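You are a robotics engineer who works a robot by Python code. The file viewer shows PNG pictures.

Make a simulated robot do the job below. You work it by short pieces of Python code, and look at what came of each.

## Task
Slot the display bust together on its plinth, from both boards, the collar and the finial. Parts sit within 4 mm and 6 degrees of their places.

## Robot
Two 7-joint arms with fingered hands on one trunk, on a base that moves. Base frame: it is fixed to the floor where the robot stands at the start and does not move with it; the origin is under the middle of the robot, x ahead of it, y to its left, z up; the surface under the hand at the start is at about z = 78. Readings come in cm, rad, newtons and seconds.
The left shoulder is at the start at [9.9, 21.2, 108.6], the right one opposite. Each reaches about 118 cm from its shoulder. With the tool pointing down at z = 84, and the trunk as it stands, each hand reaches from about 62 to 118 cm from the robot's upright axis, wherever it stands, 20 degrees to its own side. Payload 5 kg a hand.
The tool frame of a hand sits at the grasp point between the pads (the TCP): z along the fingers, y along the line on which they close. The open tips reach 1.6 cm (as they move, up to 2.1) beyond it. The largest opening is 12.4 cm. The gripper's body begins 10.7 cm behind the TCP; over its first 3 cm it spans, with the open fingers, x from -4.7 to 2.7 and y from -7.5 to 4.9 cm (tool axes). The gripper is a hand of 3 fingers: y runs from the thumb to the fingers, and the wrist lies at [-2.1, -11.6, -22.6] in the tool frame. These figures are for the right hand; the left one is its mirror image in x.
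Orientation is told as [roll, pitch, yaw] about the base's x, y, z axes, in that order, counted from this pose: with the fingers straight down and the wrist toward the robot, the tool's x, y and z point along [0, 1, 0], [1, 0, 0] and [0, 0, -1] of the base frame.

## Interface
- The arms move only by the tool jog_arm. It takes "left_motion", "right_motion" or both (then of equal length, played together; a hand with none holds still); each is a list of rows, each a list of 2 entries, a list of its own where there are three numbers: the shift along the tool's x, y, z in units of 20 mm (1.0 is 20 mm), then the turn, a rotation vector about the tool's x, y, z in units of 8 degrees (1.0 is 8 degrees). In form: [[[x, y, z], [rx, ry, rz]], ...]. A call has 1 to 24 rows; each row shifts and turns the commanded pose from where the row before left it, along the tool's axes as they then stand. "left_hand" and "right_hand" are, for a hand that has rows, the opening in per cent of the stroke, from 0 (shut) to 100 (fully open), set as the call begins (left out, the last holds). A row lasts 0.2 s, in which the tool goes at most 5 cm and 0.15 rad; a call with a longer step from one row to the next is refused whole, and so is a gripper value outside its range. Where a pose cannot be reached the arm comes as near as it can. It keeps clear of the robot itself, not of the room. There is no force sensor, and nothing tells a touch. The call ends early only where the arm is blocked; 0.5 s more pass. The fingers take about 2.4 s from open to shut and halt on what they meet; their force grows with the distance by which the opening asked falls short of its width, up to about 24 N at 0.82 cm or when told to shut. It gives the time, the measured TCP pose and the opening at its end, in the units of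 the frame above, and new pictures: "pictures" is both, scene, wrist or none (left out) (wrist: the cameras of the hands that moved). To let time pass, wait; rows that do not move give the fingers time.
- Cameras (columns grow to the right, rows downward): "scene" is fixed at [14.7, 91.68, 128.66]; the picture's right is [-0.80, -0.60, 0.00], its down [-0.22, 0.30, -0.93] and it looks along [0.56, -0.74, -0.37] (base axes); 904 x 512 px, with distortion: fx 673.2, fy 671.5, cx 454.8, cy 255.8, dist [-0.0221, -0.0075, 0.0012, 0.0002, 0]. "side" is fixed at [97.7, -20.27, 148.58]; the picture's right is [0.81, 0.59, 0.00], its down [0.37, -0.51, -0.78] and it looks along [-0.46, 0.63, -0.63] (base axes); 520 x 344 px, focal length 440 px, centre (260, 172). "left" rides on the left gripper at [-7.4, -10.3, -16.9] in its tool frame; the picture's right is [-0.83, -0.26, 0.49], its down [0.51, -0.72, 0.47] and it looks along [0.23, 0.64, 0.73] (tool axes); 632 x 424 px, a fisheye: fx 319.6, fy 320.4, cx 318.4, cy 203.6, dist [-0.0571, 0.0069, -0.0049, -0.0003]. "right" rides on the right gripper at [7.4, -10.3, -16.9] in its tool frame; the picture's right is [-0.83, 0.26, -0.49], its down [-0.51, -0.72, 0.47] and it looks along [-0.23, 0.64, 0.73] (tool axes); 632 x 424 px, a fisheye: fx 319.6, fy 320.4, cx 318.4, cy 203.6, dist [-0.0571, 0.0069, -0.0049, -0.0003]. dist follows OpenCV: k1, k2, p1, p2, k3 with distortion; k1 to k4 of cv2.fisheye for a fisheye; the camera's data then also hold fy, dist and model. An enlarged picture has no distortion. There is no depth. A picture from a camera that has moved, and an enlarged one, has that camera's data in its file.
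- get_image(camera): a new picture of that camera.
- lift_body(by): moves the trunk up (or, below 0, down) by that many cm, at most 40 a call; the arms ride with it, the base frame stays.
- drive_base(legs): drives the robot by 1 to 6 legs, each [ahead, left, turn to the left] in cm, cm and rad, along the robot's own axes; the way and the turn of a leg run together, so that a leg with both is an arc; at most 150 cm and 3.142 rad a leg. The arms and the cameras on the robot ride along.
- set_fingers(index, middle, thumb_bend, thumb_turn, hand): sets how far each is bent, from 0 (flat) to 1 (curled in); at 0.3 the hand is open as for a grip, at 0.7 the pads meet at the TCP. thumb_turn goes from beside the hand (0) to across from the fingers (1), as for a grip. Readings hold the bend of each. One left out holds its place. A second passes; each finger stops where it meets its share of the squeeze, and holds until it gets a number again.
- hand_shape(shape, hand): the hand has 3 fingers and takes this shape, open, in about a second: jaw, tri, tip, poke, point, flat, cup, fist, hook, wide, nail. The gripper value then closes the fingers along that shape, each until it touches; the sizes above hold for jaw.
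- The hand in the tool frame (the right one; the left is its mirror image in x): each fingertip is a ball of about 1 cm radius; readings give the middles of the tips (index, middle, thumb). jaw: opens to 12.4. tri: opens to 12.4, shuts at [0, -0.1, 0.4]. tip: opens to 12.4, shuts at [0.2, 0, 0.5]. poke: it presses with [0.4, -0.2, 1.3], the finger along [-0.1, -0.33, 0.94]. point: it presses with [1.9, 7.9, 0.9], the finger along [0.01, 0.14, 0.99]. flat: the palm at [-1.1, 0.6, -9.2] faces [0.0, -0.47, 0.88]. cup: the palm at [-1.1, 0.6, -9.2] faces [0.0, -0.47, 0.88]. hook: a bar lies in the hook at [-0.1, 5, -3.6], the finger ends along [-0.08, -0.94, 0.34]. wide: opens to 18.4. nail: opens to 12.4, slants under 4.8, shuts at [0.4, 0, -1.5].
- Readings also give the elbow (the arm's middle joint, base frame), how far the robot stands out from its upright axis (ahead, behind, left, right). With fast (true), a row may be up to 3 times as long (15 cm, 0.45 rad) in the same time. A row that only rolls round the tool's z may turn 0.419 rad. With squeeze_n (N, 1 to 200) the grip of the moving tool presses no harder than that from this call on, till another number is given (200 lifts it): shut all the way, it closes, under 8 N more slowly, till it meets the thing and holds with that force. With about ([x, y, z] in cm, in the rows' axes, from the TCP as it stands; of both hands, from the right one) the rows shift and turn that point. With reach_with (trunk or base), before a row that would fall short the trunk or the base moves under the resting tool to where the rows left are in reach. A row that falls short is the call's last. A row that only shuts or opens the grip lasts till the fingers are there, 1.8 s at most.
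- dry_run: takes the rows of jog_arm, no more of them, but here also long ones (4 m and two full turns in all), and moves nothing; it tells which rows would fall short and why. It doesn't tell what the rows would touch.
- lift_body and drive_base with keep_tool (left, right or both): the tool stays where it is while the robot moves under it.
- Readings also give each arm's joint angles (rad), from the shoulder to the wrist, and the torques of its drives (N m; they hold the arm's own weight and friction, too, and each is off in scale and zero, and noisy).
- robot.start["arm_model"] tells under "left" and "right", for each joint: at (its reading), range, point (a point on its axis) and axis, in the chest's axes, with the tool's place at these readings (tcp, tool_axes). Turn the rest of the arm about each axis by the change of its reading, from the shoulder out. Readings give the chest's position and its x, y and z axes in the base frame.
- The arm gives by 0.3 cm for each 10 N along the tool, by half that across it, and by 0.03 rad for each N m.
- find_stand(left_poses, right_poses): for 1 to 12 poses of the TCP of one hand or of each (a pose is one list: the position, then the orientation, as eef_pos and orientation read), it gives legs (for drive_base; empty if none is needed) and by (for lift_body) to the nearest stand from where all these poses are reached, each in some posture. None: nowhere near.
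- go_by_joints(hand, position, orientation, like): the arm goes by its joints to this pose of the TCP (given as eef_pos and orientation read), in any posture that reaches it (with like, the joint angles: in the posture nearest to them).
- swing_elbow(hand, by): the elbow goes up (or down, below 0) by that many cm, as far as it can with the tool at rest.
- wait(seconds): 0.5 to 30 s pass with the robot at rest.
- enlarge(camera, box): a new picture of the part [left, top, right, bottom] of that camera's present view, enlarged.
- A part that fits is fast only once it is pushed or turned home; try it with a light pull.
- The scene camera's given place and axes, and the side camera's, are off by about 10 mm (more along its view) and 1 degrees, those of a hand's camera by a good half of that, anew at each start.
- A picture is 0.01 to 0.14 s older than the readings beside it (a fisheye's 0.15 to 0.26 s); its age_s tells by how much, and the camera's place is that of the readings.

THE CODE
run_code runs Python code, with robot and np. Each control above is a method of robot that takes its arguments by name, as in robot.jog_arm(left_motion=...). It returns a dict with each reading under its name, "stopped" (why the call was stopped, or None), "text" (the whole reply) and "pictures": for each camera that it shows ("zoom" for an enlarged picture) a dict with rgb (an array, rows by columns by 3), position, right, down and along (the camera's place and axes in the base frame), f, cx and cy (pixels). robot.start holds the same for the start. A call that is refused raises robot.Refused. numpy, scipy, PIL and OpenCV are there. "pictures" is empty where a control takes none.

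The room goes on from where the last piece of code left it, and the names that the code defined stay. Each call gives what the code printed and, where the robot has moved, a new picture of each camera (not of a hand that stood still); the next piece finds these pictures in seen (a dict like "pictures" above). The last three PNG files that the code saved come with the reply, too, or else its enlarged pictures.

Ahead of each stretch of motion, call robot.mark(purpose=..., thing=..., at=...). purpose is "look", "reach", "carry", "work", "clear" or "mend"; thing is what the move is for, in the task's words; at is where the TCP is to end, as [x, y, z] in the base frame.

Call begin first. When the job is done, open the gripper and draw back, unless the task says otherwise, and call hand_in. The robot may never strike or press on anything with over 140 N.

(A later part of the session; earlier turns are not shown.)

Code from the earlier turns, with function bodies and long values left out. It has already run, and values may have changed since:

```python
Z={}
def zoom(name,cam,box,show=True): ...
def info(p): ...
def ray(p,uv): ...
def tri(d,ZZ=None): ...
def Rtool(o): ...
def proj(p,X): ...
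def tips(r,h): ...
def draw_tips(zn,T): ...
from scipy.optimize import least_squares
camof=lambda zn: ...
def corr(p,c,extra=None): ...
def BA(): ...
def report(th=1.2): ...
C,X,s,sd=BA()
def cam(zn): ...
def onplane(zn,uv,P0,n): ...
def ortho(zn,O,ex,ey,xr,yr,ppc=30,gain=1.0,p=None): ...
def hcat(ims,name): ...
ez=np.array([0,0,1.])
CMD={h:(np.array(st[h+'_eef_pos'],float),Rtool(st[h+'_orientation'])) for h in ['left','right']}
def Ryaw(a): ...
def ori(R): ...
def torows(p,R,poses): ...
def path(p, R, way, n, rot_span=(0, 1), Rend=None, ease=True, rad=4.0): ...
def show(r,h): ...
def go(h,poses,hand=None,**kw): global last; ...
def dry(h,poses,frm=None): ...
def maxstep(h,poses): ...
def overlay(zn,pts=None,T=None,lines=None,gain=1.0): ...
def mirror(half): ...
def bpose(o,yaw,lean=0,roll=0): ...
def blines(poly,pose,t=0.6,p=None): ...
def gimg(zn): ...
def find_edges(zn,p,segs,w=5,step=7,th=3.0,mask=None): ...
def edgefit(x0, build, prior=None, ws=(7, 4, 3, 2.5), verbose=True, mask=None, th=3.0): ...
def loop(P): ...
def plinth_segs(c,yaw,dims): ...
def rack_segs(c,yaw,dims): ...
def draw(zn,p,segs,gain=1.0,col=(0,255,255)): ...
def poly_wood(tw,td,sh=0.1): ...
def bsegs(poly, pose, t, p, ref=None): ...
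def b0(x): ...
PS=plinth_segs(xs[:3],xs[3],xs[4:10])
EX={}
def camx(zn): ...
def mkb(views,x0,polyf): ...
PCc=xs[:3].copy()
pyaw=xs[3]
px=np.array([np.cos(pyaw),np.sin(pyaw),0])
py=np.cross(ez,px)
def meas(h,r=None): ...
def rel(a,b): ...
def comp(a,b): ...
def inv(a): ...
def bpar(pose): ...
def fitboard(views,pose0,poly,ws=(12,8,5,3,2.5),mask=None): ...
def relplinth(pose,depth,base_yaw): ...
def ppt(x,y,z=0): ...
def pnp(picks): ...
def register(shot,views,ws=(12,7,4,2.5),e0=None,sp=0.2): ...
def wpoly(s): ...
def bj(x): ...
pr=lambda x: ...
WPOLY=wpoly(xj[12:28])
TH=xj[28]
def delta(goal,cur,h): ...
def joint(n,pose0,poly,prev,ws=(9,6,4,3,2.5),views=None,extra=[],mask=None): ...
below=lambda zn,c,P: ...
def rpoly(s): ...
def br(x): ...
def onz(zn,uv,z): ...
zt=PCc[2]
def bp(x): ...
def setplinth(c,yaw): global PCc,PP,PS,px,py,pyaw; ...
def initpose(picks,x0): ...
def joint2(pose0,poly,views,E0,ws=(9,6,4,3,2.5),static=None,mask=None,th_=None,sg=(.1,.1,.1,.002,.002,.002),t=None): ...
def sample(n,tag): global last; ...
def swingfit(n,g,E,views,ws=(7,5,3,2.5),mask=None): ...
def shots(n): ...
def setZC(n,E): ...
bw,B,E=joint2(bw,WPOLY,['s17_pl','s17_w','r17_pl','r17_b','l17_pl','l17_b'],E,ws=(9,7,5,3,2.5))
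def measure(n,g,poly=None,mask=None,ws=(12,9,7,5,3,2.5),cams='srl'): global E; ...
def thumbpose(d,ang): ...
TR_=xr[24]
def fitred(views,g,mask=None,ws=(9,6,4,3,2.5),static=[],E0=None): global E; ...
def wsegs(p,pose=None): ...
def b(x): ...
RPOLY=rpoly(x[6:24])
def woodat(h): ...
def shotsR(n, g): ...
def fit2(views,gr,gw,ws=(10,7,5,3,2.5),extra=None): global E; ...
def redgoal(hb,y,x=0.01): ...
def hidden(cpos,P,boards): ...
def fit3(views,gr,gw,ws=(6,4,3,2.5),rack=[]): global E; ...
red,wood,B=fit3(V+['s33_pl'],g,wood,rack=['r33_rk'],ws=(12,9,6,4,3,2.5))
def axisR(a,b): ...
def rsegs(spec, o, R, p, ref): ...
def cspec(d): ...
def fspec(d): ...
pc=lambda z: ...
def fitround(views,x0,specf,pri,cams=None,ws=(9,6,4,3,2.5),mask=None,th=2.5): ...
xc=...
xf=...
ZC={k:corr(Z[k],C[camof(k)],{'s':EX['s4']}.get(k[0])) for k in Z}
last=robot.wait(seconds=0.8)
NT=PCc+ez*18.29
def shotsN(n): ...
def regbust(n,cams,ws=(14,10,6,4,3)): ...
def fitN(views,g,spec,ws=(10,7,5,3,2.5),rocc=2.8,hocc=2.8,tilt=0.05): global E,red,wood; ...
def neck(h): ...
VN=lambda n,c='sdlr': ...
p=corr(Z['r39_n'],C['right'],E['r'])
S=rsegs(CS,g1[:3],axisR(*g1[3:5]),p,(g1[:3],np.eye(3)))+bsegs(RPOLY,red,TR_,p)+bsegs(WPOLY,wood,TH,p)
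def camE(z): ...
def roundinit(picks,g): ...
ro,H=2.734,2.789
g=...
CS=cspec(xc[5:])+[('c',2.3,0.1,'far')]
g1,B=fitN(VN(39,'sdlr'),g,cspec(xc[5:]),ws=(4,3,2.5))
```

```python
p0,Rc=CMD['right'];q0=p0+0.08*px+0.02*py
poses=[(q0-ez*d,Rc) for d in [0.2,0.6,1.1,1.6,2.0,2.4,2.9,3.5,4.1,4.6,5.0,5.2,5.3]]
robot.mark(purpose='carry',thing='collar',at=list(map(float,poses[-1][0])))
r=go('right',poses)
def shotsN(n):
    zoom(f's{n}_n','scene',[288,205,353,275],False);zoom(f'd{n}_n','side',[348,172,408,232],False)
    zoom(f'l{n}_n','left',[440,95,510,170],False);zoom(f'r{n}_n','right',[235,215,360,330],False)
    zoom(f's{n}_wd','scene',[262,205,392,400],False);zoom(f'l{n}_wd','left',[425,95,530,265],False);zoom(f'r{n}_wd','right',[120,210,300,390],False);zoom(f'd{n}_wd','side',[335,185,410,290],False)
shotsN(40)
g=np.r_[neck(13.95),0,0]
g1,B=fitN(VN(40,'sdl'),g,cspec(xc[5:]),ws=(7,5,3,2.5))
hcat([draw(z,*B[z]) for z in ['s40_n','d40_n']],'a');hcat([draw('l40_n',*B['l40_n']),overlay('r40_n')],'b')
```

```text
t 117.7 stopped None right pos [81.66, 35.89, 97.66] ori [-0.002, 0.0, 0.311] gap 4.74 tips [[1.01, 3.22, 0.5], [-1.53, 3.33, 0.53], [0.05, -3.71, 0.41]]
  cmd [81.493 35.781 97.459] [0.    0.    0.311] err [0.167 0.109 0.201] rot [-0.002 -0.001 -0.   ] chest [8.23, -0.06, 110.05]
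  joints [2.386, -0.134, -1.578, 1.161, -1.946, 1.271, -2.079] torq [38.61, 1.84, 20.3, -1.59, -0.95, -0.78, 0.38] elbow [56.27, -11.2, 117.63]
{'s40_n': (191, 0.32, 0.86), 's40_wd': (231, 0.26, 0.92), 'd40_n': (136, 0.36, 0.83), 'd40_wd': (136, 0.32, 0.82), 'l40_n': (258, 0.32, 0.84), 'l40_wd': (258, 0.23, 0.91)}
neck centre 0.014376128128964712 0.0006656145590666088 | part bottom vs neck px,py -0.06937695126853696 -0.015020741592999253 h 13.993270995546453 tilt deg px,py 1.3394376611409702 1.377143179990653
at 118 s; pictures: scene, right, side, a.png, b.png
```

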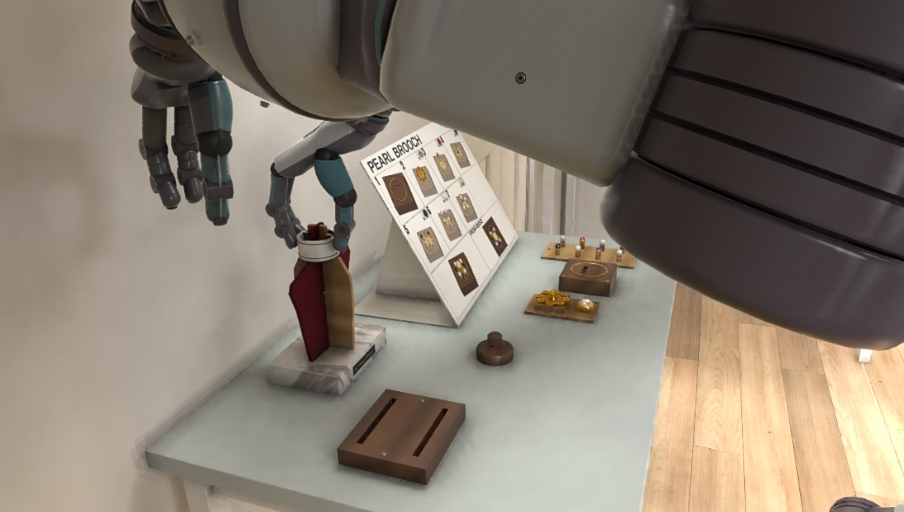

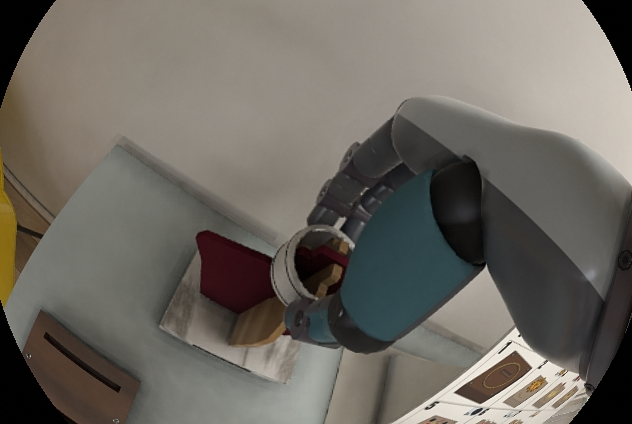

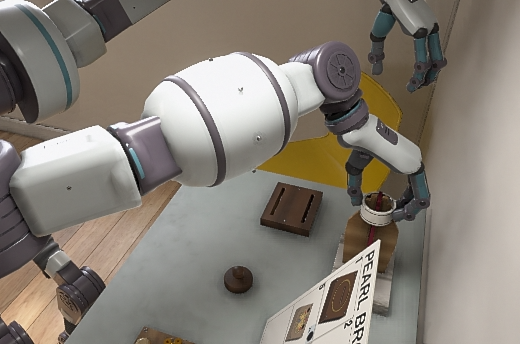

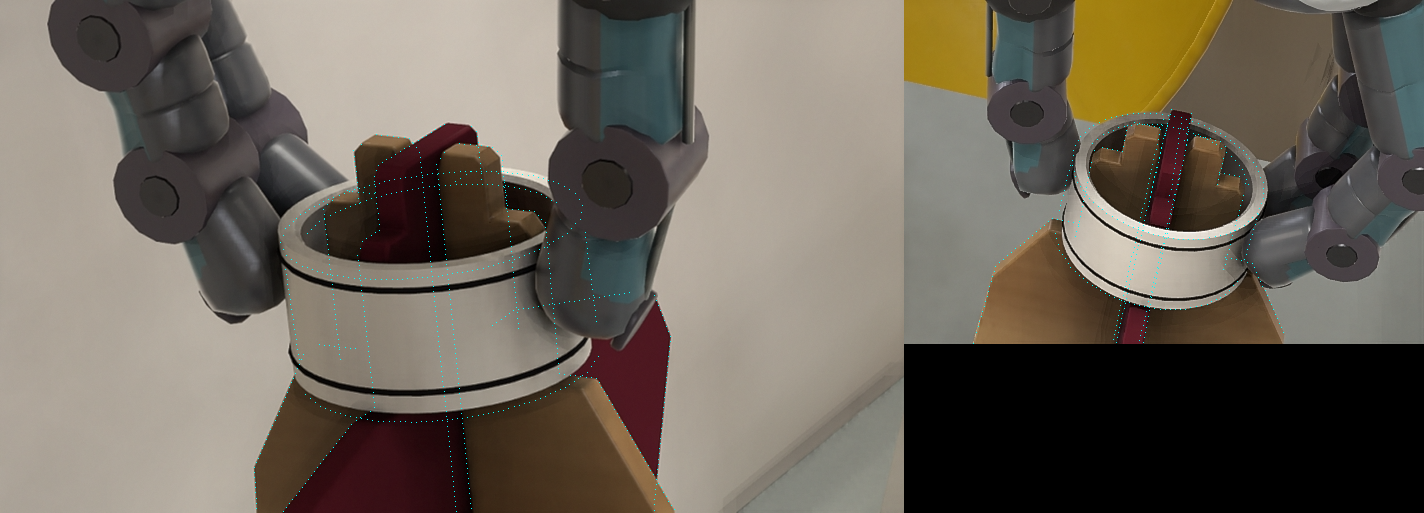

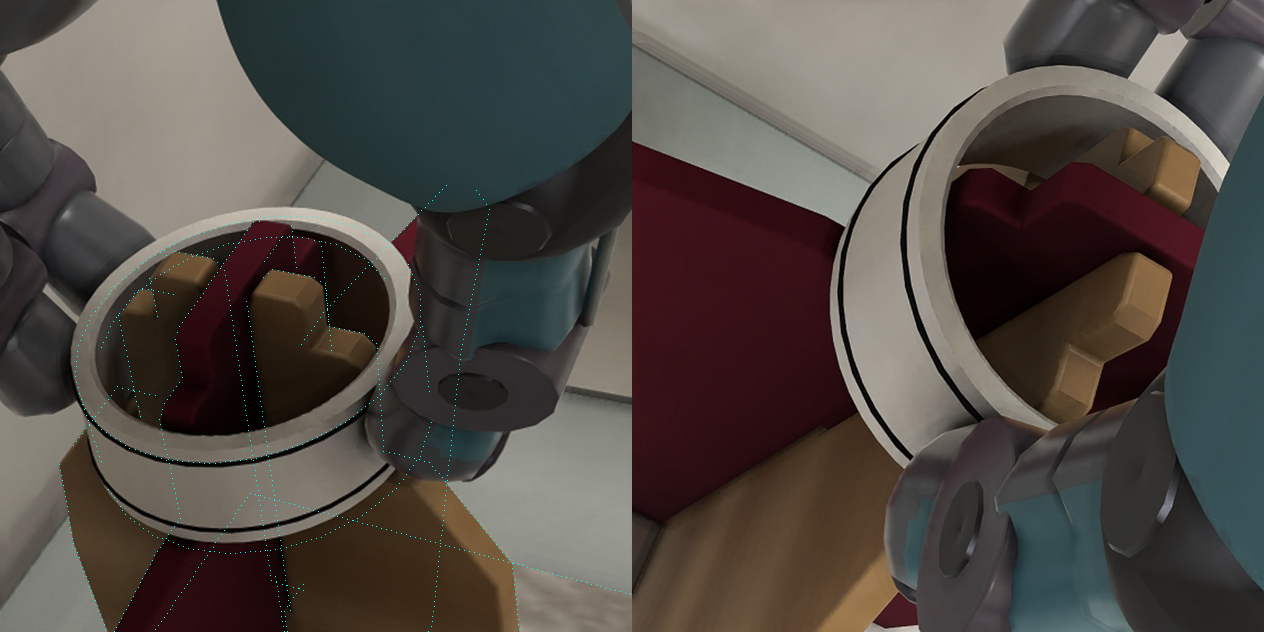

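```python
p0,Rc=CMD['right'];q0=p0-0.2*ez
robot.mark(purpose='carry',thing='collar',at=list(map(float,q0)))
r=go('right',[(p0-0.12*ez,Rc),(q0,Rc)])
up1=q0+ez*6.5
poses=[(q0,Rc),(q0+0.05*ez,Rc),(q0+0.15*ez,Rc)]+path(q0+0.15*ez,Rc,[up1],6)
robot.mark(purpose='clear',thing='collar',at=list(map(float,up1)))
r=go('right',poses,hand=62)
shotsN(41)
g1,B=fitN(VN(41,'sdl'),np.r_[neck(13.93),0,0],cspec(xc[5:]),ws=(6,4,3,2.5))
hcat([draw(z,*B[z]) for z in ['s41_n','d41_n']],'a')
```

```text
t 118.4 stopped None right pos [81.64, 35.95, 97.5] ori [-0.002, 0.0, 0.311] gap 4.74 tips [[1.01, 3.22, 0.5], [-1.53, 3.33, 0.53], [0.05, -3.71, 0.41]]
  cmd [81.493 35.781 97.259] [0.    0.    0.311] err [0.147 0.169 0.241] rot [-0.002 -0.001 -0.   ] chest [8.22, -0.06, 110.05]
  joints [2.384, -0.134, -1.58, 1.162, -1.948, 1.269, -2.077] torq [39.1, 1.7, 20.59, -1.97, -0.63, -0.73, 0.25] elbow [56.27, -11.2, 117.63]
t 121.9 stopped None right pos [81.45, 35.92, 103.74] ori [-0.002, 0.0, 0.311] gap 7.5 tips [[0.95, 4.69, 0.5], [-1.58, 4.79, 0.5], [-0.03, -4.91, 0.45]]
  cmd [ 81.493  35.781 103.759] [0.    0.    0.311] err [-0.043  0.139 -0.019] rot [-0.002 -0.001 -0.   ] chest [8.22, -0.06, 110.05]
  joints [2.45, -0.148, -1.529, 1.114, -1.888, 1.318, -2.135] torq [38.06, 4.67, 20.23, -1.4, -1.16, -0.92, 0.54] elbow [55.07, -10.52, 120.6]
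{'s41_n': (302, 0.21, 0.94), 's41_wd': (240, 0.22, 0.96), 'd41_n': (180, 0.17, 0.98), 'd41_wd': (146, 0.26, 0.9), 'l41_n': (425, 0.28, 0.93), 'l41_wd': (329, 0.18, 0.94)}
neck centre 0.0066734689922368 0.002089248823669815 | part bottom vs neck px,py 0.10862369557130222 -0.0462551072148369 h 13.924982359439056 tilt deg px,py 0.1383639185299399 -0.06180818127381702
at 122 s; pictures: scene, right, side, a.png
```

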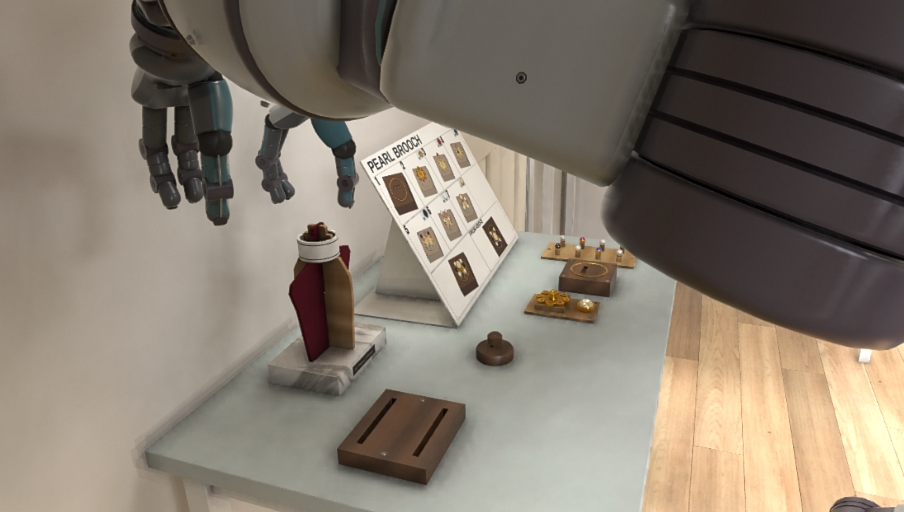

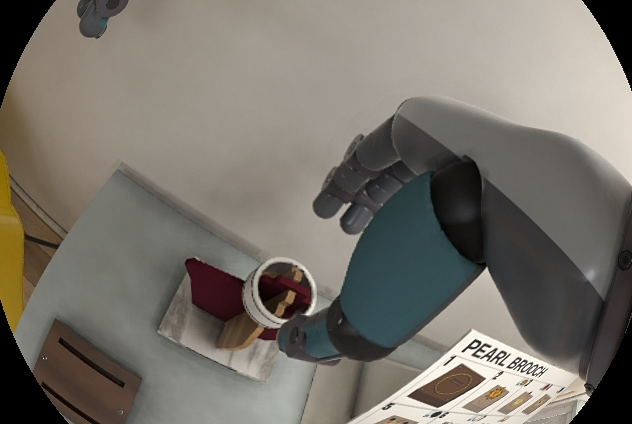

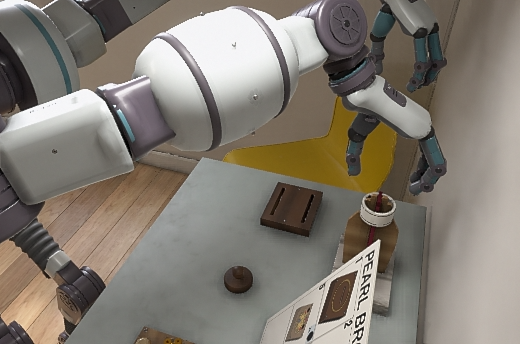

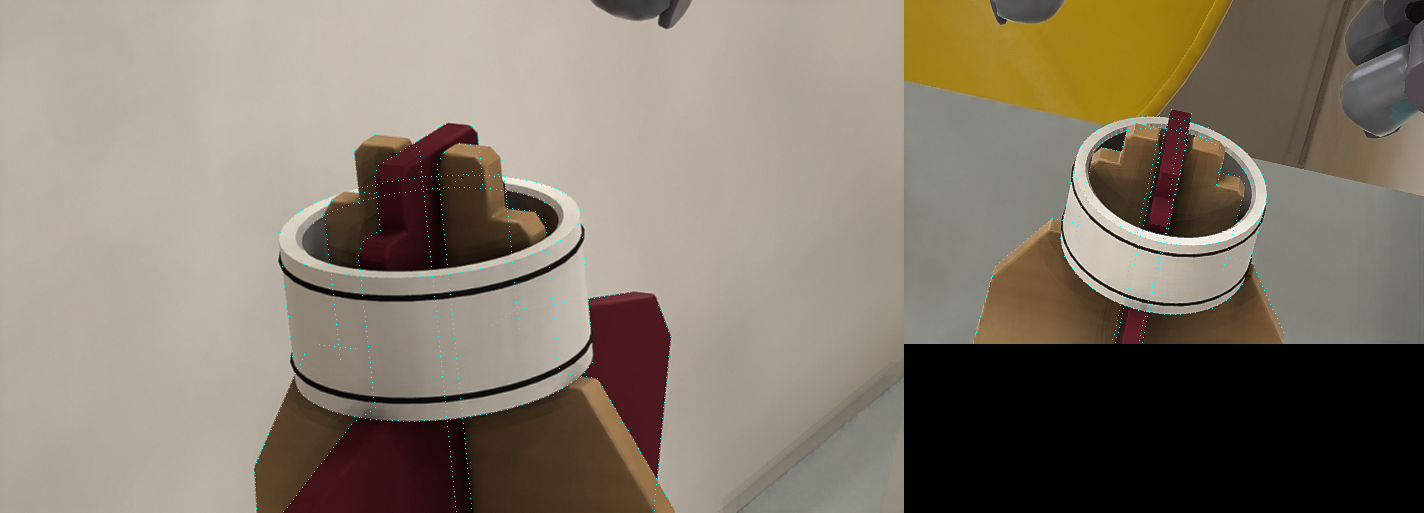

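```python
ZC['s34_wd']=camE('s34_wd');print('card foot',onz('s34_wd',(796,324),78.15))
p0,Rc=CMD['right']
Gf=np.array([xf[0],xf[1],81.65])+Rc[:,0]*0.25
pre=Gf+ez*4.5
poses=path(p0,Rc,[p0-px*13-py*2+ez*0.3,Gf+ez*11,pre],20,rad=5)
print(maxstep('right',poses));dry('right',poses)
robot.mark(purpose='reach',thing='finial',at=list(map(float,Gf)))
r=go('right',poses,hand=45)
zoom('s42_f','scene',[455,290,545,372],False);zoom('d42_f','side',[205,235,275,300],False);zoom('r42_f','right',[260,200,380,340],False)
T=tips(last,'right');FS=fspec(xf[5:])
xf2,B=fitround(['s42_f'],xf,fspec,[1,1,.01,.001,.001]+[.005]*7,ws=(6,4,3));print(xf2[:3],xf[:3])
hcat([overlay('s42_f',None,T,gain=1.3),overlay('r42_f',None,T,gain=1.3)],'a')
```

```text
card foot [72.397 16.611 78.15 ]
(np.float64(2.3384994496786544), np.float64(0.0))
every row is in reach
right fingertips at the last pose, as now bent (base frame): [[67.1, 23.1, 85.7], [67.9, 20.7, 85.7], [58.2, 19.3, 85.8]]
t 126.4 stopped None right pos [62.78, 20.8, 86.2] ori [-0.002, 0.0, 0.311] gap 5.58 tips [[0.85, 3.8, 0.53], [-1.46, 3.77, 0.43], [0.01, -3.87, 0.36]]
  cmd [62.756 20.659 86.15 ] [0.    0.    0.311] err [0.024 0.141 0.05 ] rot [-0.002 -0.001 -0.   ] chest [8.23, -0.05, 110.05]
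  joints [2.318, 0.227, -1.684, 1.995, -2.154, 1.396, -1.595] torq [33.37, -1.18, 21.6, -0.03, -1.43, -0.51, 0.5] elbow [57.09, -28.85, 114.16]
{'s42_f': (113, 0.3, 0.9)}
[62.815 20.442 78.083] [62.832 20.421 78.081]
at 126 s; pictures: scene, right, side, a.png
```

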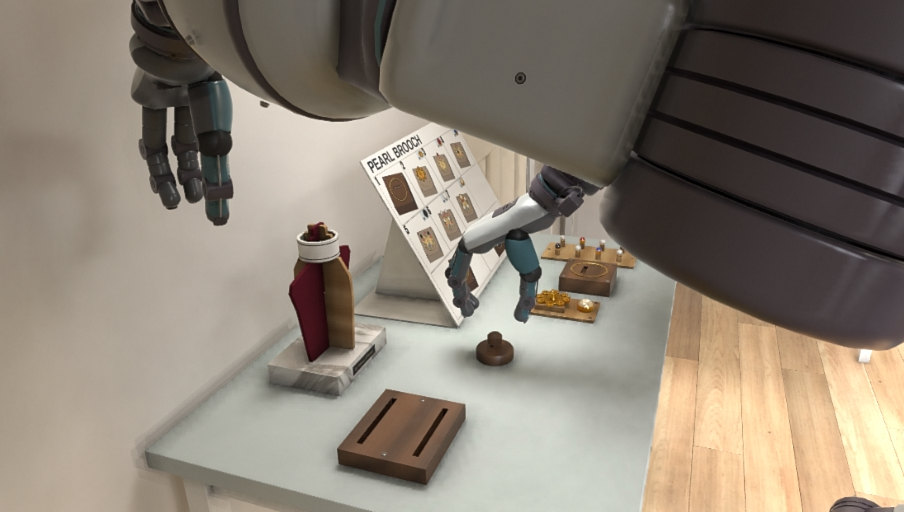

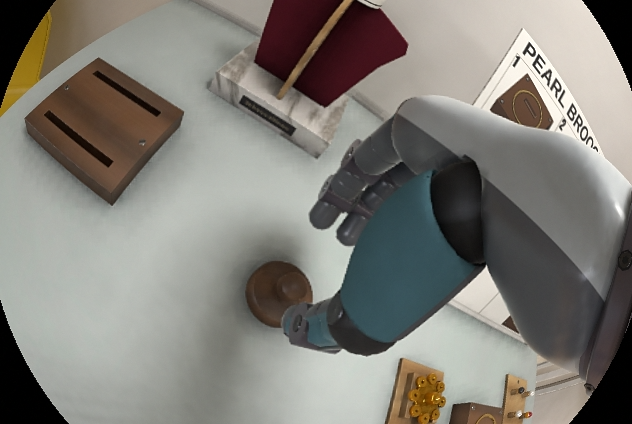

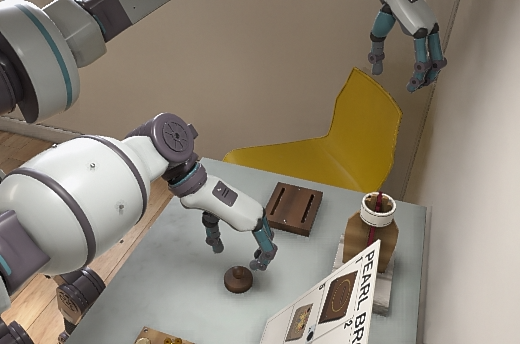

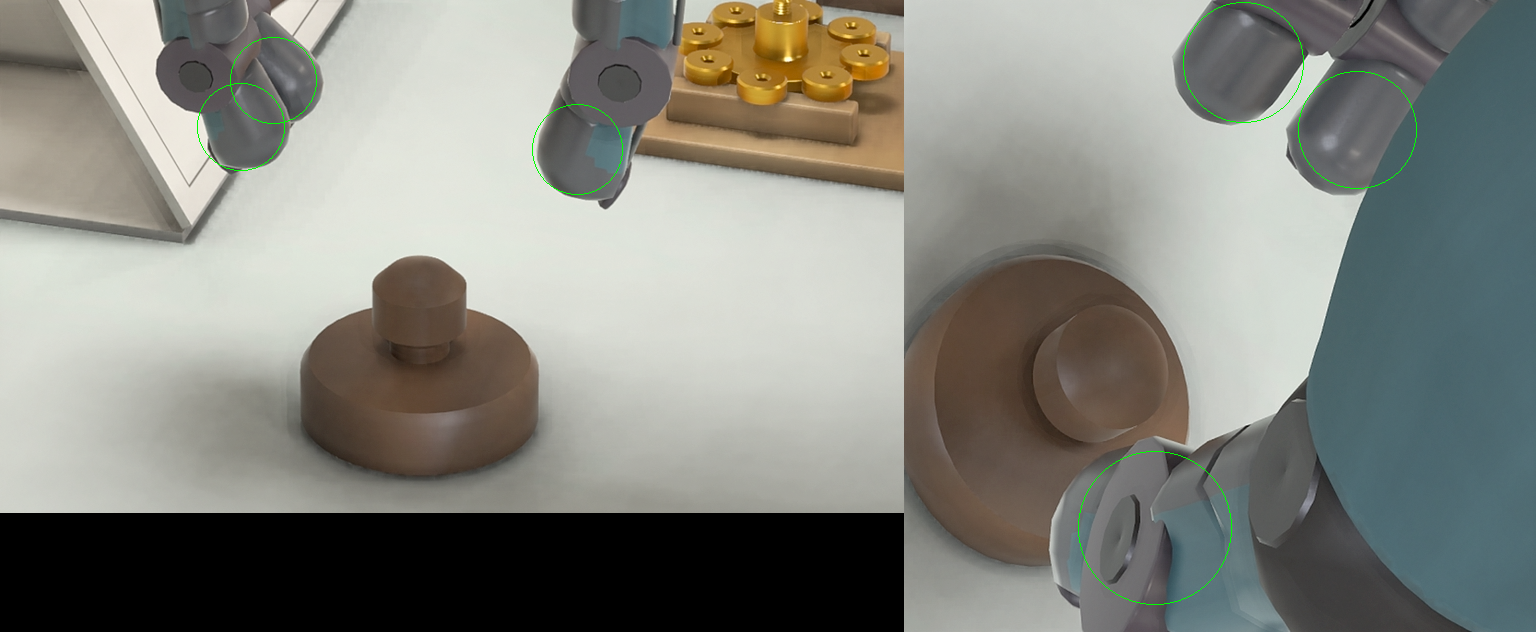

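```python
p0,Rc=CMD['right'];tp=Gf+0.08*px-0.05*py
robot.mark(purpose='reach',thing='finial',at=list(map(float,tp)))
r=go('right',path(p0,Rc,[tp],7),hand=33)
zoom('s43_f','scene',[460,310,535,372],False)
xf2,B=fitround(['s43_f'],xf,fspec,[1,1,.01,.001,.001]+[.005]*7,ws=(6,4,3));print(xf2[:3])
if np.linalg.norm(xf2[:2]-xf[:2])<0.2 and B:
    r=go('right',[CMD['right']],hand=0,squeeze_n=8)
zoom('s44_f','scene',[460,310,535,372],False);zoom('d44_f','side',[210,245,270,300],False);zoom('r44_f','right',[260,200,380,340],False)
xf2,B=fitround(['s44_f','d44_f'],xf,fspec,[1,1,.05,.02,.02]+[.005]*7,ws=(12,8,6,4,3));print(xf2[:5])
T=tips(last,'right')
hcat([draw('s44_f',*B['s44_f'],gain=1.3),overlay('r44_f',None,T,gain=1.3)],'a');hcat([overlay('s43_f',gain=1.3),draw('d44_f',*B['d44_f'],gain=1.3)],'b')
```

```text
t 128.1 stopped None right pos [62.96, 20.73, 81.64] ori [-0.003, -0.001, 0.309] gap 4.15 tips [[0.91, 3.04, 0.48], [-1.5, 3.06, 0.54], [0.07, -3.2, 0.31]]
  cmd [62.847 20.636 81.65 ] [0.    0.    0.311] err [ 0.113  0.094 -0.01 ] rot [-0.003 -0.002 -0.002] chest [8.32, -0.05, 109.72]
  joints [2.281, 0.22, -1.74, 1.99, -2.22, 1.365, -1.562] torq [34.12, -3.67, 22.06, 0.63, -1.42, -0.36, 0.6] elbow [57.37, -28.23, 111.83]
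{'s43_f': (157, 0.25, 0.94)}
[62.818 20.435 78.083]
t 129.8 stopped None right pos [62.97, 20.75, 81.67] ori [-0.002, -0.002, 0.31] gap 1.34 tips [[0.87, 1.23, 0.54], [-1.53, 1.64, 0.51], [-0.03, -2.12, 0.43]]
  cmd [62.847 20.636 81.65 ] [0.    0.    0.311] err [0.123 0.114 0.02 ] rot [-0.001 -0.003 -0.001] chest [8.33, -0.04, 109.72]
  joints [2.281, 0.22, -1.74, 1.99, -2.22, 1.365, -1.562] torq [34.69, -2.77, 21.53, 1.64, -1.48, -0.41, 0.42] elbow [57.37, -28.23, 111.83]
{'s44_f': (134, 0.25, 0.96), 'd44_f': (79, 0.69, 0.63)}
[62.664 20.341 78.078  0.003  0.006]
at 130 s; pictures: scene, right, side, a.png, b.png
```

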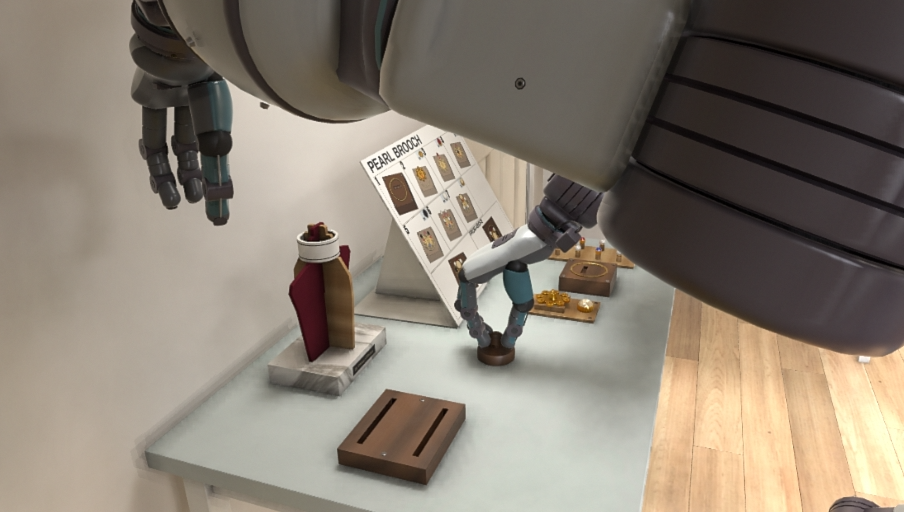

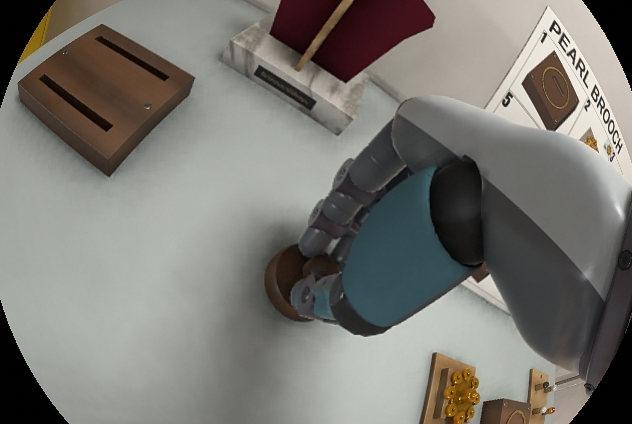

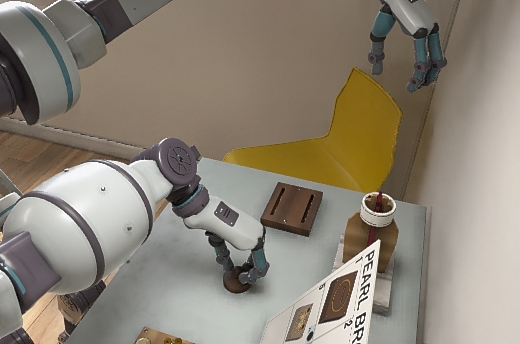

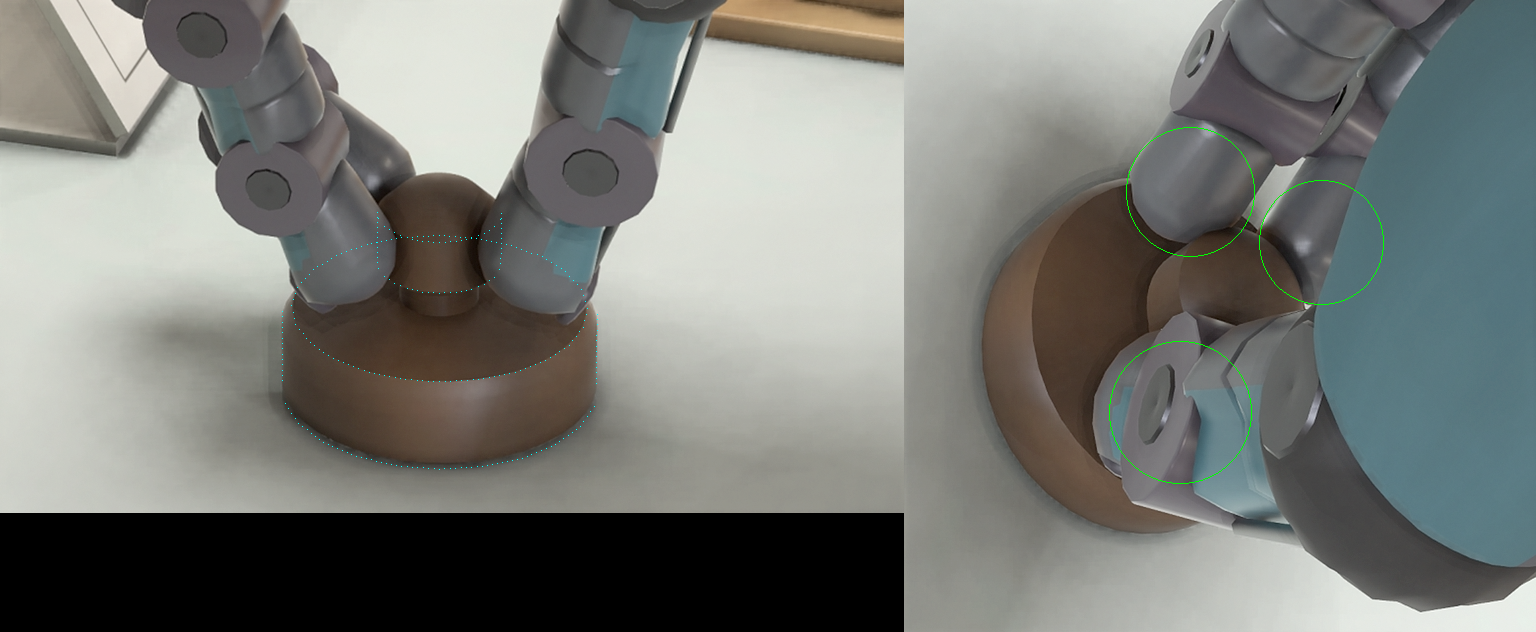

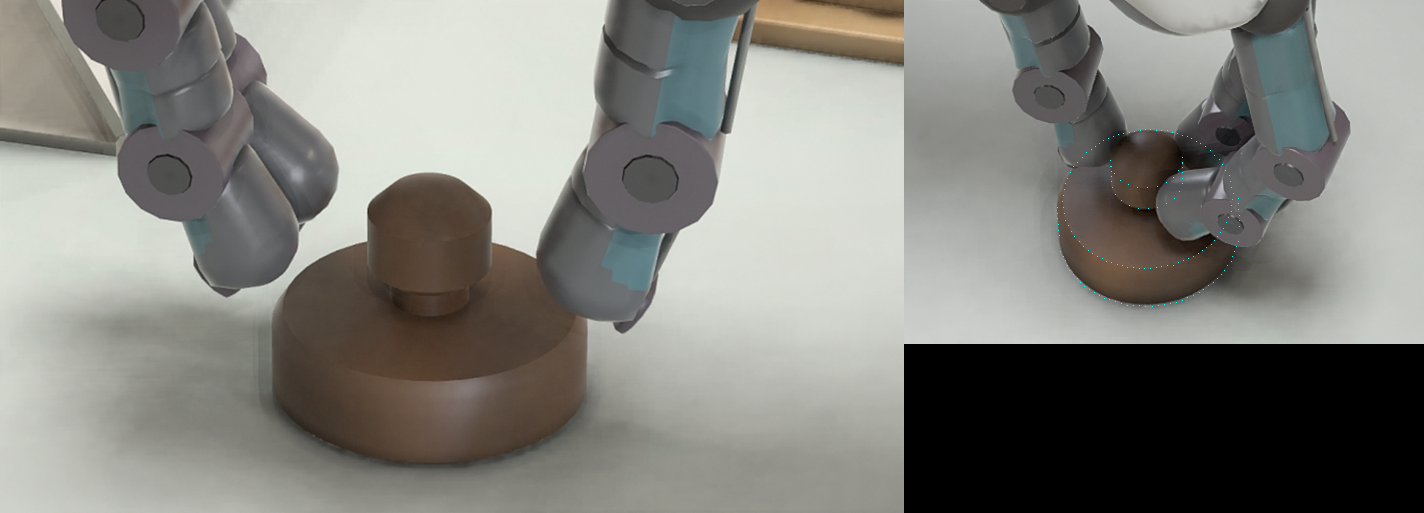

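```python
fin=np.r_[xf2[:2],78.14]
goalp=neck(18.29+0.8)
p0,Rc=CMD['right'];tp=p0+goalp-fin+0.12*px+0.1*ez;print(tp)
poses=path(p0,Rc,[p0+ez*11,tp-px*11-py*1+ez*2.5,tp+ez*2.2-px*0.5,tp],24,rad=6)
print(maxstep('right',poses));dry('right',poses)
robot.mark(purpose='carry',thing='finial',at=list(map(float,tp)))
r=go('right',poses)
def shotsN(n):
    zoom(f's{n}_n','scene',[285,190,350,262],False);zoom(f'd{n}_n','side',[352,162,410,226],False)
    zoom(f'l{n}_n','left',[440,80,510,160],False);zoom(f'r{n}_n','right',[225,220,350,335],False)
    zoom(f's{n}_wd','scene',[262,205,392,400],False);zoom(f'l{n}_wd','left',[425,95,530,265],False);zoom(f'r{n}_wd','right',[140,230,300,390],False);zoom(f'd{n}_wd','side',[335,185,410,290],False)
shotsN(45)
hcat([overlay('s45_n',gain=1.3),overlay('d45_n',gain=1.3)],'a');hcat([overlay('l45_n',gain=1.3),overlay('r45_n',gain=1.3)],'b')
```

```text
[ 81.572  35.918 103.78 ]
(np.float64(2.3050247041352785), np.float64(0.0))
every row is in reach
right fingertips at the last pose, as now bent (base frame): [[82.5, 37.3, 103.4], [83.6, 35.1, 103.4], [79.7, 35.4, 103.5]]
t 135.1 stopped None right pos [81.73, 36.03, 103.81] ori [-0.002, -0.002, 0.31] gap 1.22 tips [[0.79, 1.31, 0.52], [-1.51, 1.45, 0.48], [-0.06, -1.91, 0.27]]
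  cmd [ 81.572  35.918 103.78 ] [0.    0.    0.311] err [0.158 0.112 0.03 ] rot [-0.001 -0.003 -0.001] chest [8.29, -0.09, 110.08]
  joints [2.452, -0.152, -1.531, 1.103, -1.887, 1.318, -2.14] torq [36.84, 5.91, 19.03, -2.09, -1.04, -0.96, 0.42] elbow [55.13, -10.34, 120.37]
at 135 s; pictures: scene, right, side, a.png, b.png
```

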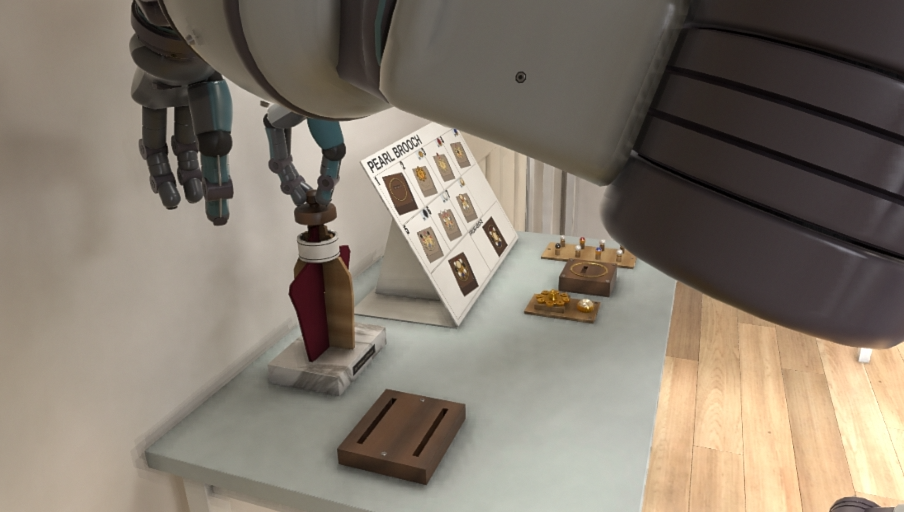

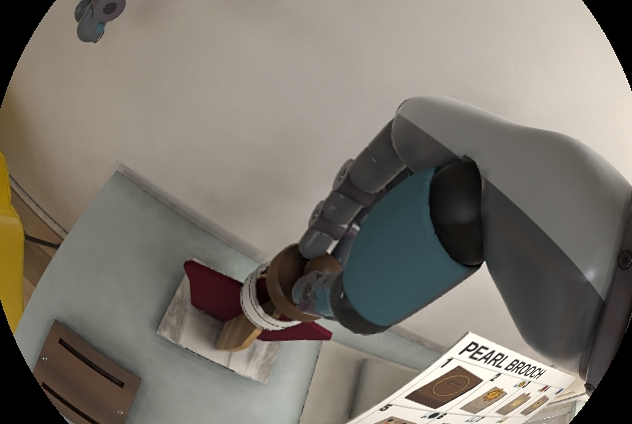

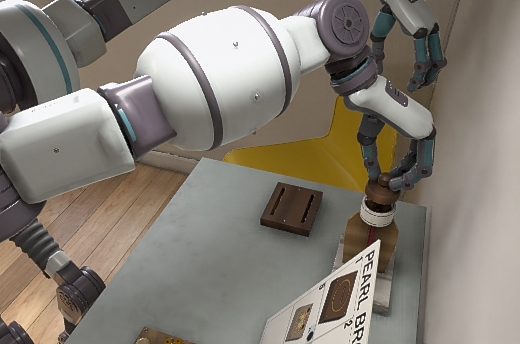

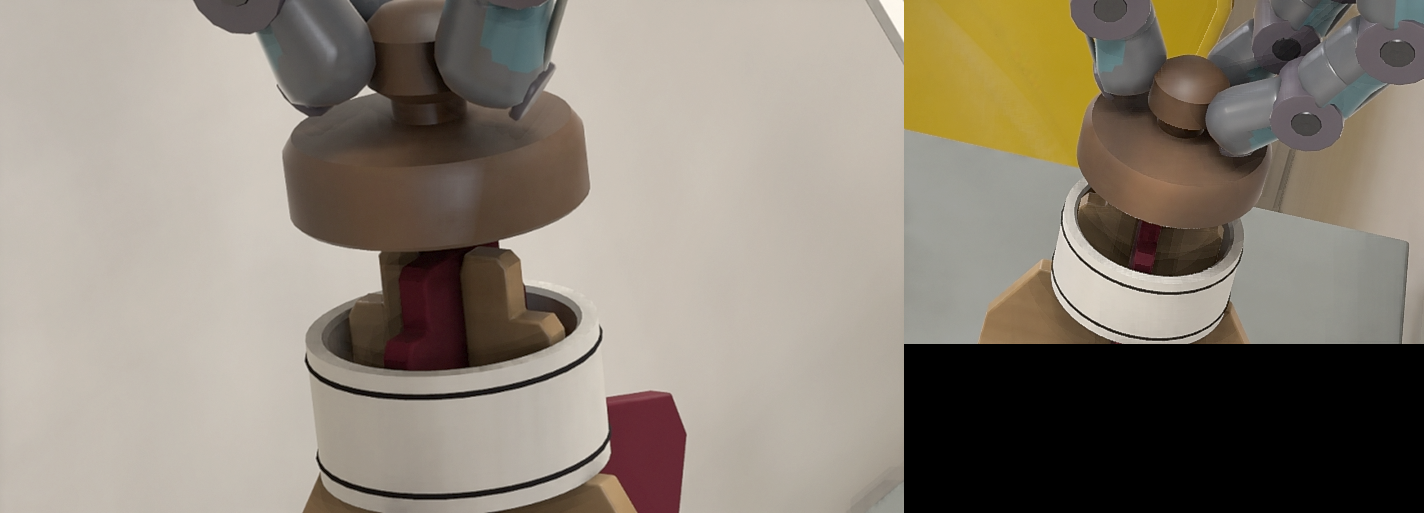

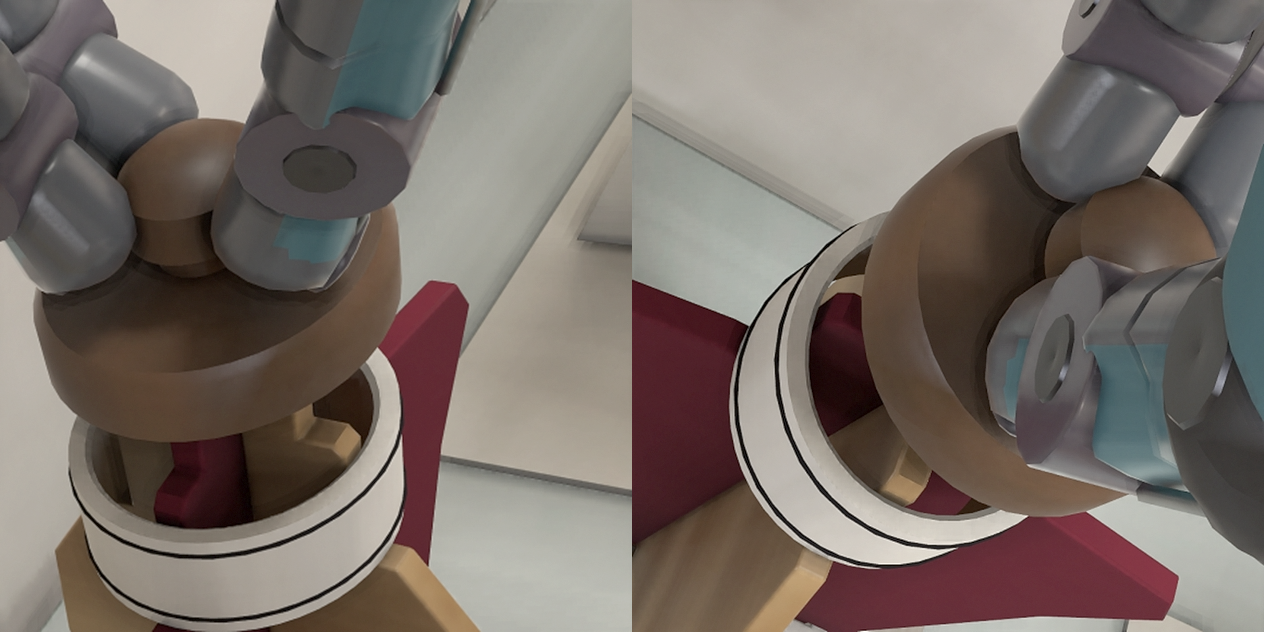

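```python
colp=g1.copy()
E['r']=np.array([-0.176,0.01,0.098,-0.002,-0.003,-0.002])
regbust(45,'lr',ws=(12,8,5,3))
FS=[('c',2.75,0.02,'near'),('s',2.772,0.15,1.2),('c',2.585,1.555,'near'),('c',1.081,3.44,'near'),('c',1.081,2.44,'near')]
g=roundinit([('s45_n',2.75,0.02,(400,250)),('s45_n',2.75,0.02,(310,236)),('s45_n',2.75,0.02,(570,211)),('s45_n',2.772,0.1,(290,215)),('s45_n',2.772,0.1,(590,185)),
('d45_n',2.75,0.02,(1190-904,228)),('d45_n',2.75,0.02,(1100-904,195)),('d45_n',2.75,0.02,(1250-904,203)),
('l45_n',2.75,0.02,(170,442)),('l45_n',2.75,0.02,(330,397)),('l45_n',2.75,0.02,(65,402)),('r45_n',2.75,0.02,(863-632,300)),('r45_n',2.75,0.02,(1065-632,517)),('s45_n',1.081,2.44,(410,97)),('d45_n',1.081,3.44,(1185-904,101))],np.r_[goalp,0,0])
g2,B=fitN(VN(45,'sdlr'),g,FS,ws=(5,3,2.5),hocc=1.5)
hcat([draw(z,*B[z],gain=1.3) for z in ['s45_n','d45_n']],'a');hcat([draw(z,*B[z],gain=1.3) for z in ['l45_n','r45_n']],'b')
```

```text
{'l45_wd': (232, 0.22, 0.91), 'l45_n': (133, 0.16, 0.93)}
l [-0.25  -0.142 -0.033  0.001 -0.     0.002]
{'r45_wd': (211, 0.17, 0.92), 'r45_n': (137, 0.14, 0.88)}
r [-0.288 -0.101  0.269 -0.004 -0.005 -0.003]
[ 81.558  35.319 100.228  -0.039   0.001] [ 0.147 -1.791 -0.359 -3.996  0.621  0.72   1.217  5.62   4.009 -0.817 -0.208  1.438 -1.531 -2.215 -1.256 -0.393  0.009]
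{'s45_n': (183, 0.5, 0.74), 's45_wd': (247, 0.29, 0.97), 'd45_n': (38, 0.33, 0.87), 'd45_wd': (72, 0.32, 0.83), 'l45_n': (248, 0.36, 0.82), 'l45_wd': (274, 0.32, 0.96), 'r45_n': (260, 0.39, 0.81), 'r45_wd': (264, 0.19, 0.95)}
neck centre -0.02560209535766435 0.04820257955723361 | part bottom vs neck px,py 0.21583262876700313 -0.2881213824721209 h 19.08268411077529 tilt deg px,py 1.4774462989699966 -0.19364508580438244
at 135 s; pictures: a.png, b.png
```

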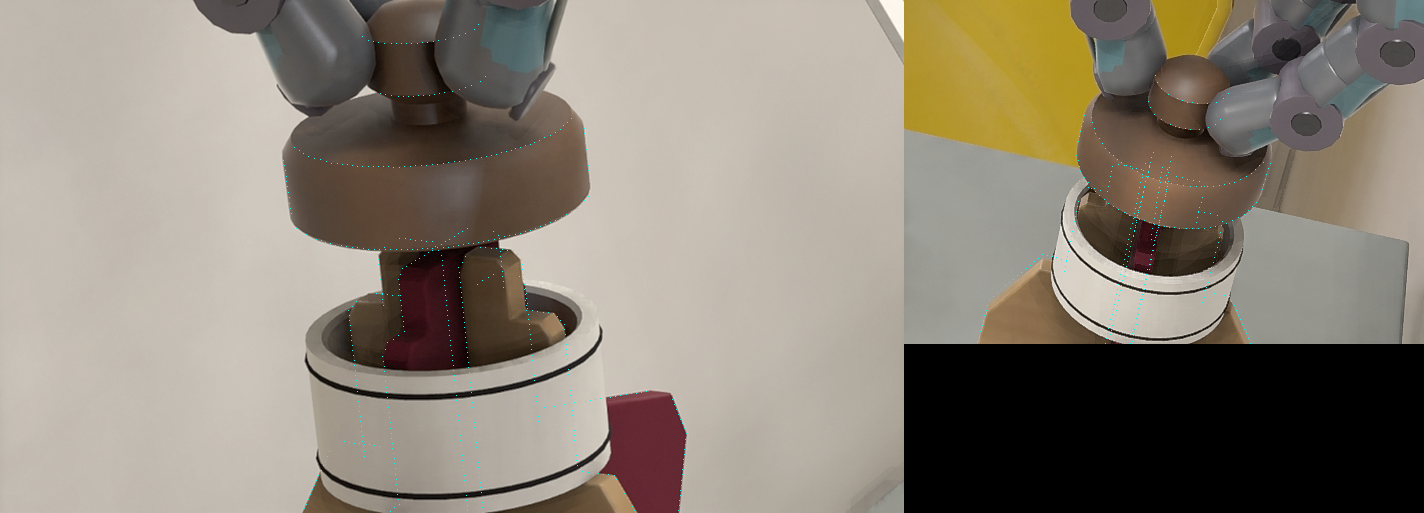

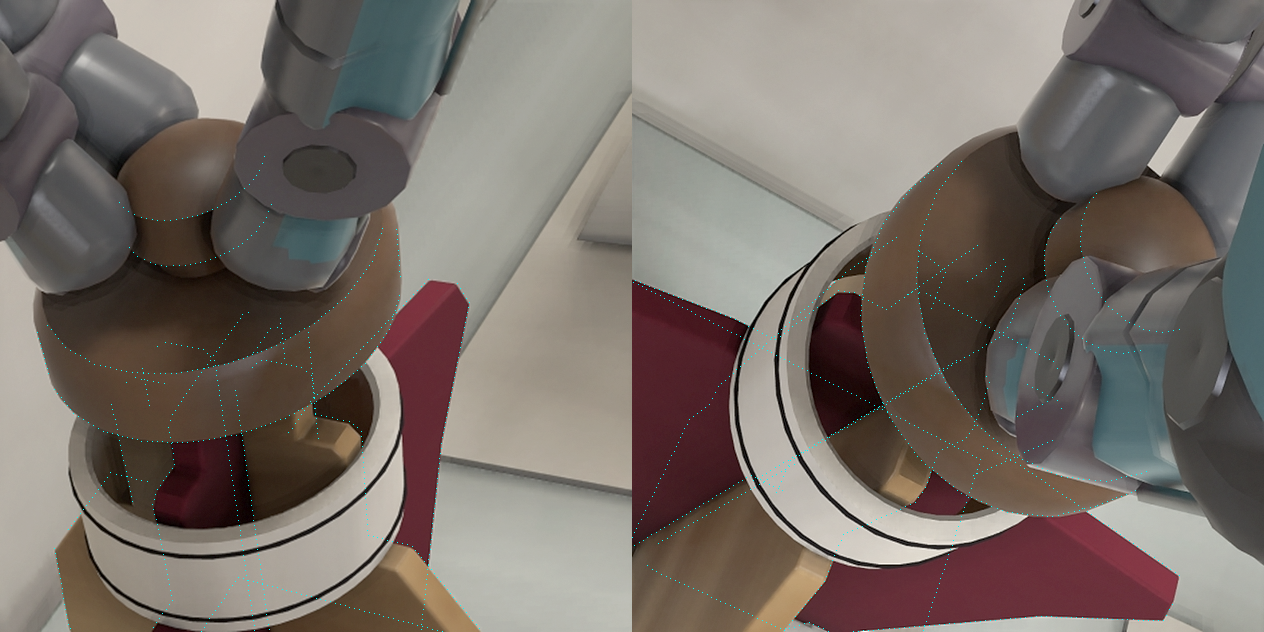

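```python
red=bpose(PCc+0.01*py,pyaw);wood=bpose(PCc+0.0*px,pyaw-np.pi/2)
cur=(g2[:3],axisR(*g2[3:5]));goal=(PCc+ez*18.55+0.02*py-0.005*px,np.eye(3))
tp,tR=delta(goal,cur,'right');print(tp-CMD['right'][0])
robot.mark(purpose='carry',thing='finial',at=list(map(float,tp)))
r=go('right',path(*CMD['right'],[tp],4,Rend=tR))
shotsN(46)
def fitF(n,g,ws=(9,6,4,3,2.5),cams='sdlr'):
    # finial against the fixed bust (boards, collar, plinth); camera poses free
    global E
    views=VN(n,cams);e0=np.r_[E['l'],E['r'],E['d']];cp={z:cam(z)['position'] for z in views}
    ref=(np.array(g[:3]),axisR(*g[3:5]));cref=(colp[:3],axisR(*colp[3:5]));CSs=cspec(xc[5:])
    def behind(zn,P,o,r_,h):
        q=P-o;cc=cp[zn]-o
        for zz in np.linspace(0,h,4):
            t=(zz-q[2])/(cc[2]-q[2])
            if t>1e-3 and np.hypot(*(q+t*(cc-q))[:2])<r_: return True
        return False
    def mask(zn,c,P):
        q=P-ref[0];rr=np.hypot(q[0],q[1])
        if q[2]>-0.15 and (rr>2.4 or (q[2]>2 and abs(rr-1.08)<0.15)): return False
        if behind(zn,P,ref[0],2.85,1.5): return True
        q=P-cref[0]
        if -0.05<q[2]<2.9 and np.hypot(q[0],q[1])>2.3 and min(abs((P-PCc)@px),abs((P-PCc)@py))>0.35: return P[2]>cref[0][2]+2 and hidden(cp[zn],P,[(red,RPOLY),(wood,WPOLY)])
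        return P[2]<zt-0.03 or hidden(cp[zn],P,[(red,RPOLY),(wood,WPOLY)]) or (P[2]<cref[0][2]+2.8 and behind(zn,P,cref[0],2.8,2.8))
    def b(x):
        EE={'l':x[5:11],'r':x[11:17],'d':x[17:23],'s':EX['s4']};out={}
        for z in views:
            p=corr(Z[z],C[camof(z)],EE[z[0]]);out[z]=(p,rsegs(FS,x[:3],axisR(*x[3:5]),cam(z),ref)+rsegs(CSs,x[23:26],cref[1],cam(z),cref)+bsegs(RPOLY,red,TR_,cam(z))+bsegs(WPOLY,wood,TH,cam(z))+(PS[:4] if z[0]!='d' else []))
        return out
    x0=np.r_[g[:5],e0,colp[:3]];sg=np.r_[1,1,1,.05,.05,[.15,.15,.15,.002,.002,.002]*2,.05,.05,.05,.001,.001,.001,.05,.05,.02]
    x=edgefit(x0,b,prior=lambda x:(x-x0)/sg,ws=ws,mask=mask,th=2.5)
    E={'l':x[5:11],'r':x[11:17],'d':x[17:23]};a=axisR(*x[3:5])[:,2]
    print('finial px,py,h',(x[:3]-PCc)@px,(x[:3]-PCc)@py,x[2]-zt,'tilt',np.degrees(a@px),np.degrees(a@py),'| collar',(x[23:26]-PCc)@px,(x[23:26]-PCc)@py,x[25]-zt)
    return x[:5],b(x)
E['d']=np.zeros(6)
g2,B=fitF(46,np.r_[goal[0],0,0],ws=(12,9,6,4,3,2.5))
hcat([draw(z,*B[z],gain=1.3) for z in ['s46_n','d46_n']],'a');hcat([draw(z,*B[z],gain=1.3) for z in ['l46_n','r46_n']],'b')
```

```text
[-0.358  0.171 -0.53 ]
t 136.3 stopped None right pos [81.46, 36.14, 103.28] ori [-0.005, -0.022, 0.309] gap 1.22 tips [[0.79, 1.31, 0.52], [-1.51, 1.45, 0.48], [-0.06, -1.91, 0.27]]
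  cmd [ 81.214  36.089 103.25 ] [-0.003 -0.026  0.311] err [0.246 0.051 0.03 ] rot [-0.003  0.003 -0.002] chest [8.28, -0.07, 110.09]
  joints [2.449, -0.145, -1.541, 1.136, -1.909, 1.306, -2.108] torq [37.28, 4.6, 20.36, -1.27, -1.31, -1.0, 0.42] elbow [55.14, -10.83, 120.65]
{'s46_n': (261, 0.29, 0.89), 's46_wd': (253, 0.28, 0.98), 'd46_n': (131, 0.18, 0.95), 'd46_wd': (135, 0.27, 0.92), 'l46_n': (321, 0.27, 0.95), 'l46_wd': (315, 0.28, 0.95), 'r46_n': (363, 0.33, 0.89), 'r46_wd': (312, 0.21, 0.95)}
finial px,py,h -0.0391251778644101 0.12330768571513179 18.56704956593454 tilt 0.2289223944327363 0.20335838541950188 | collar 0.10487499917360397 -0.0274905103397897 13.925754168470135
at 136 s; pictures: scene, right, side, a.png, b.png
```

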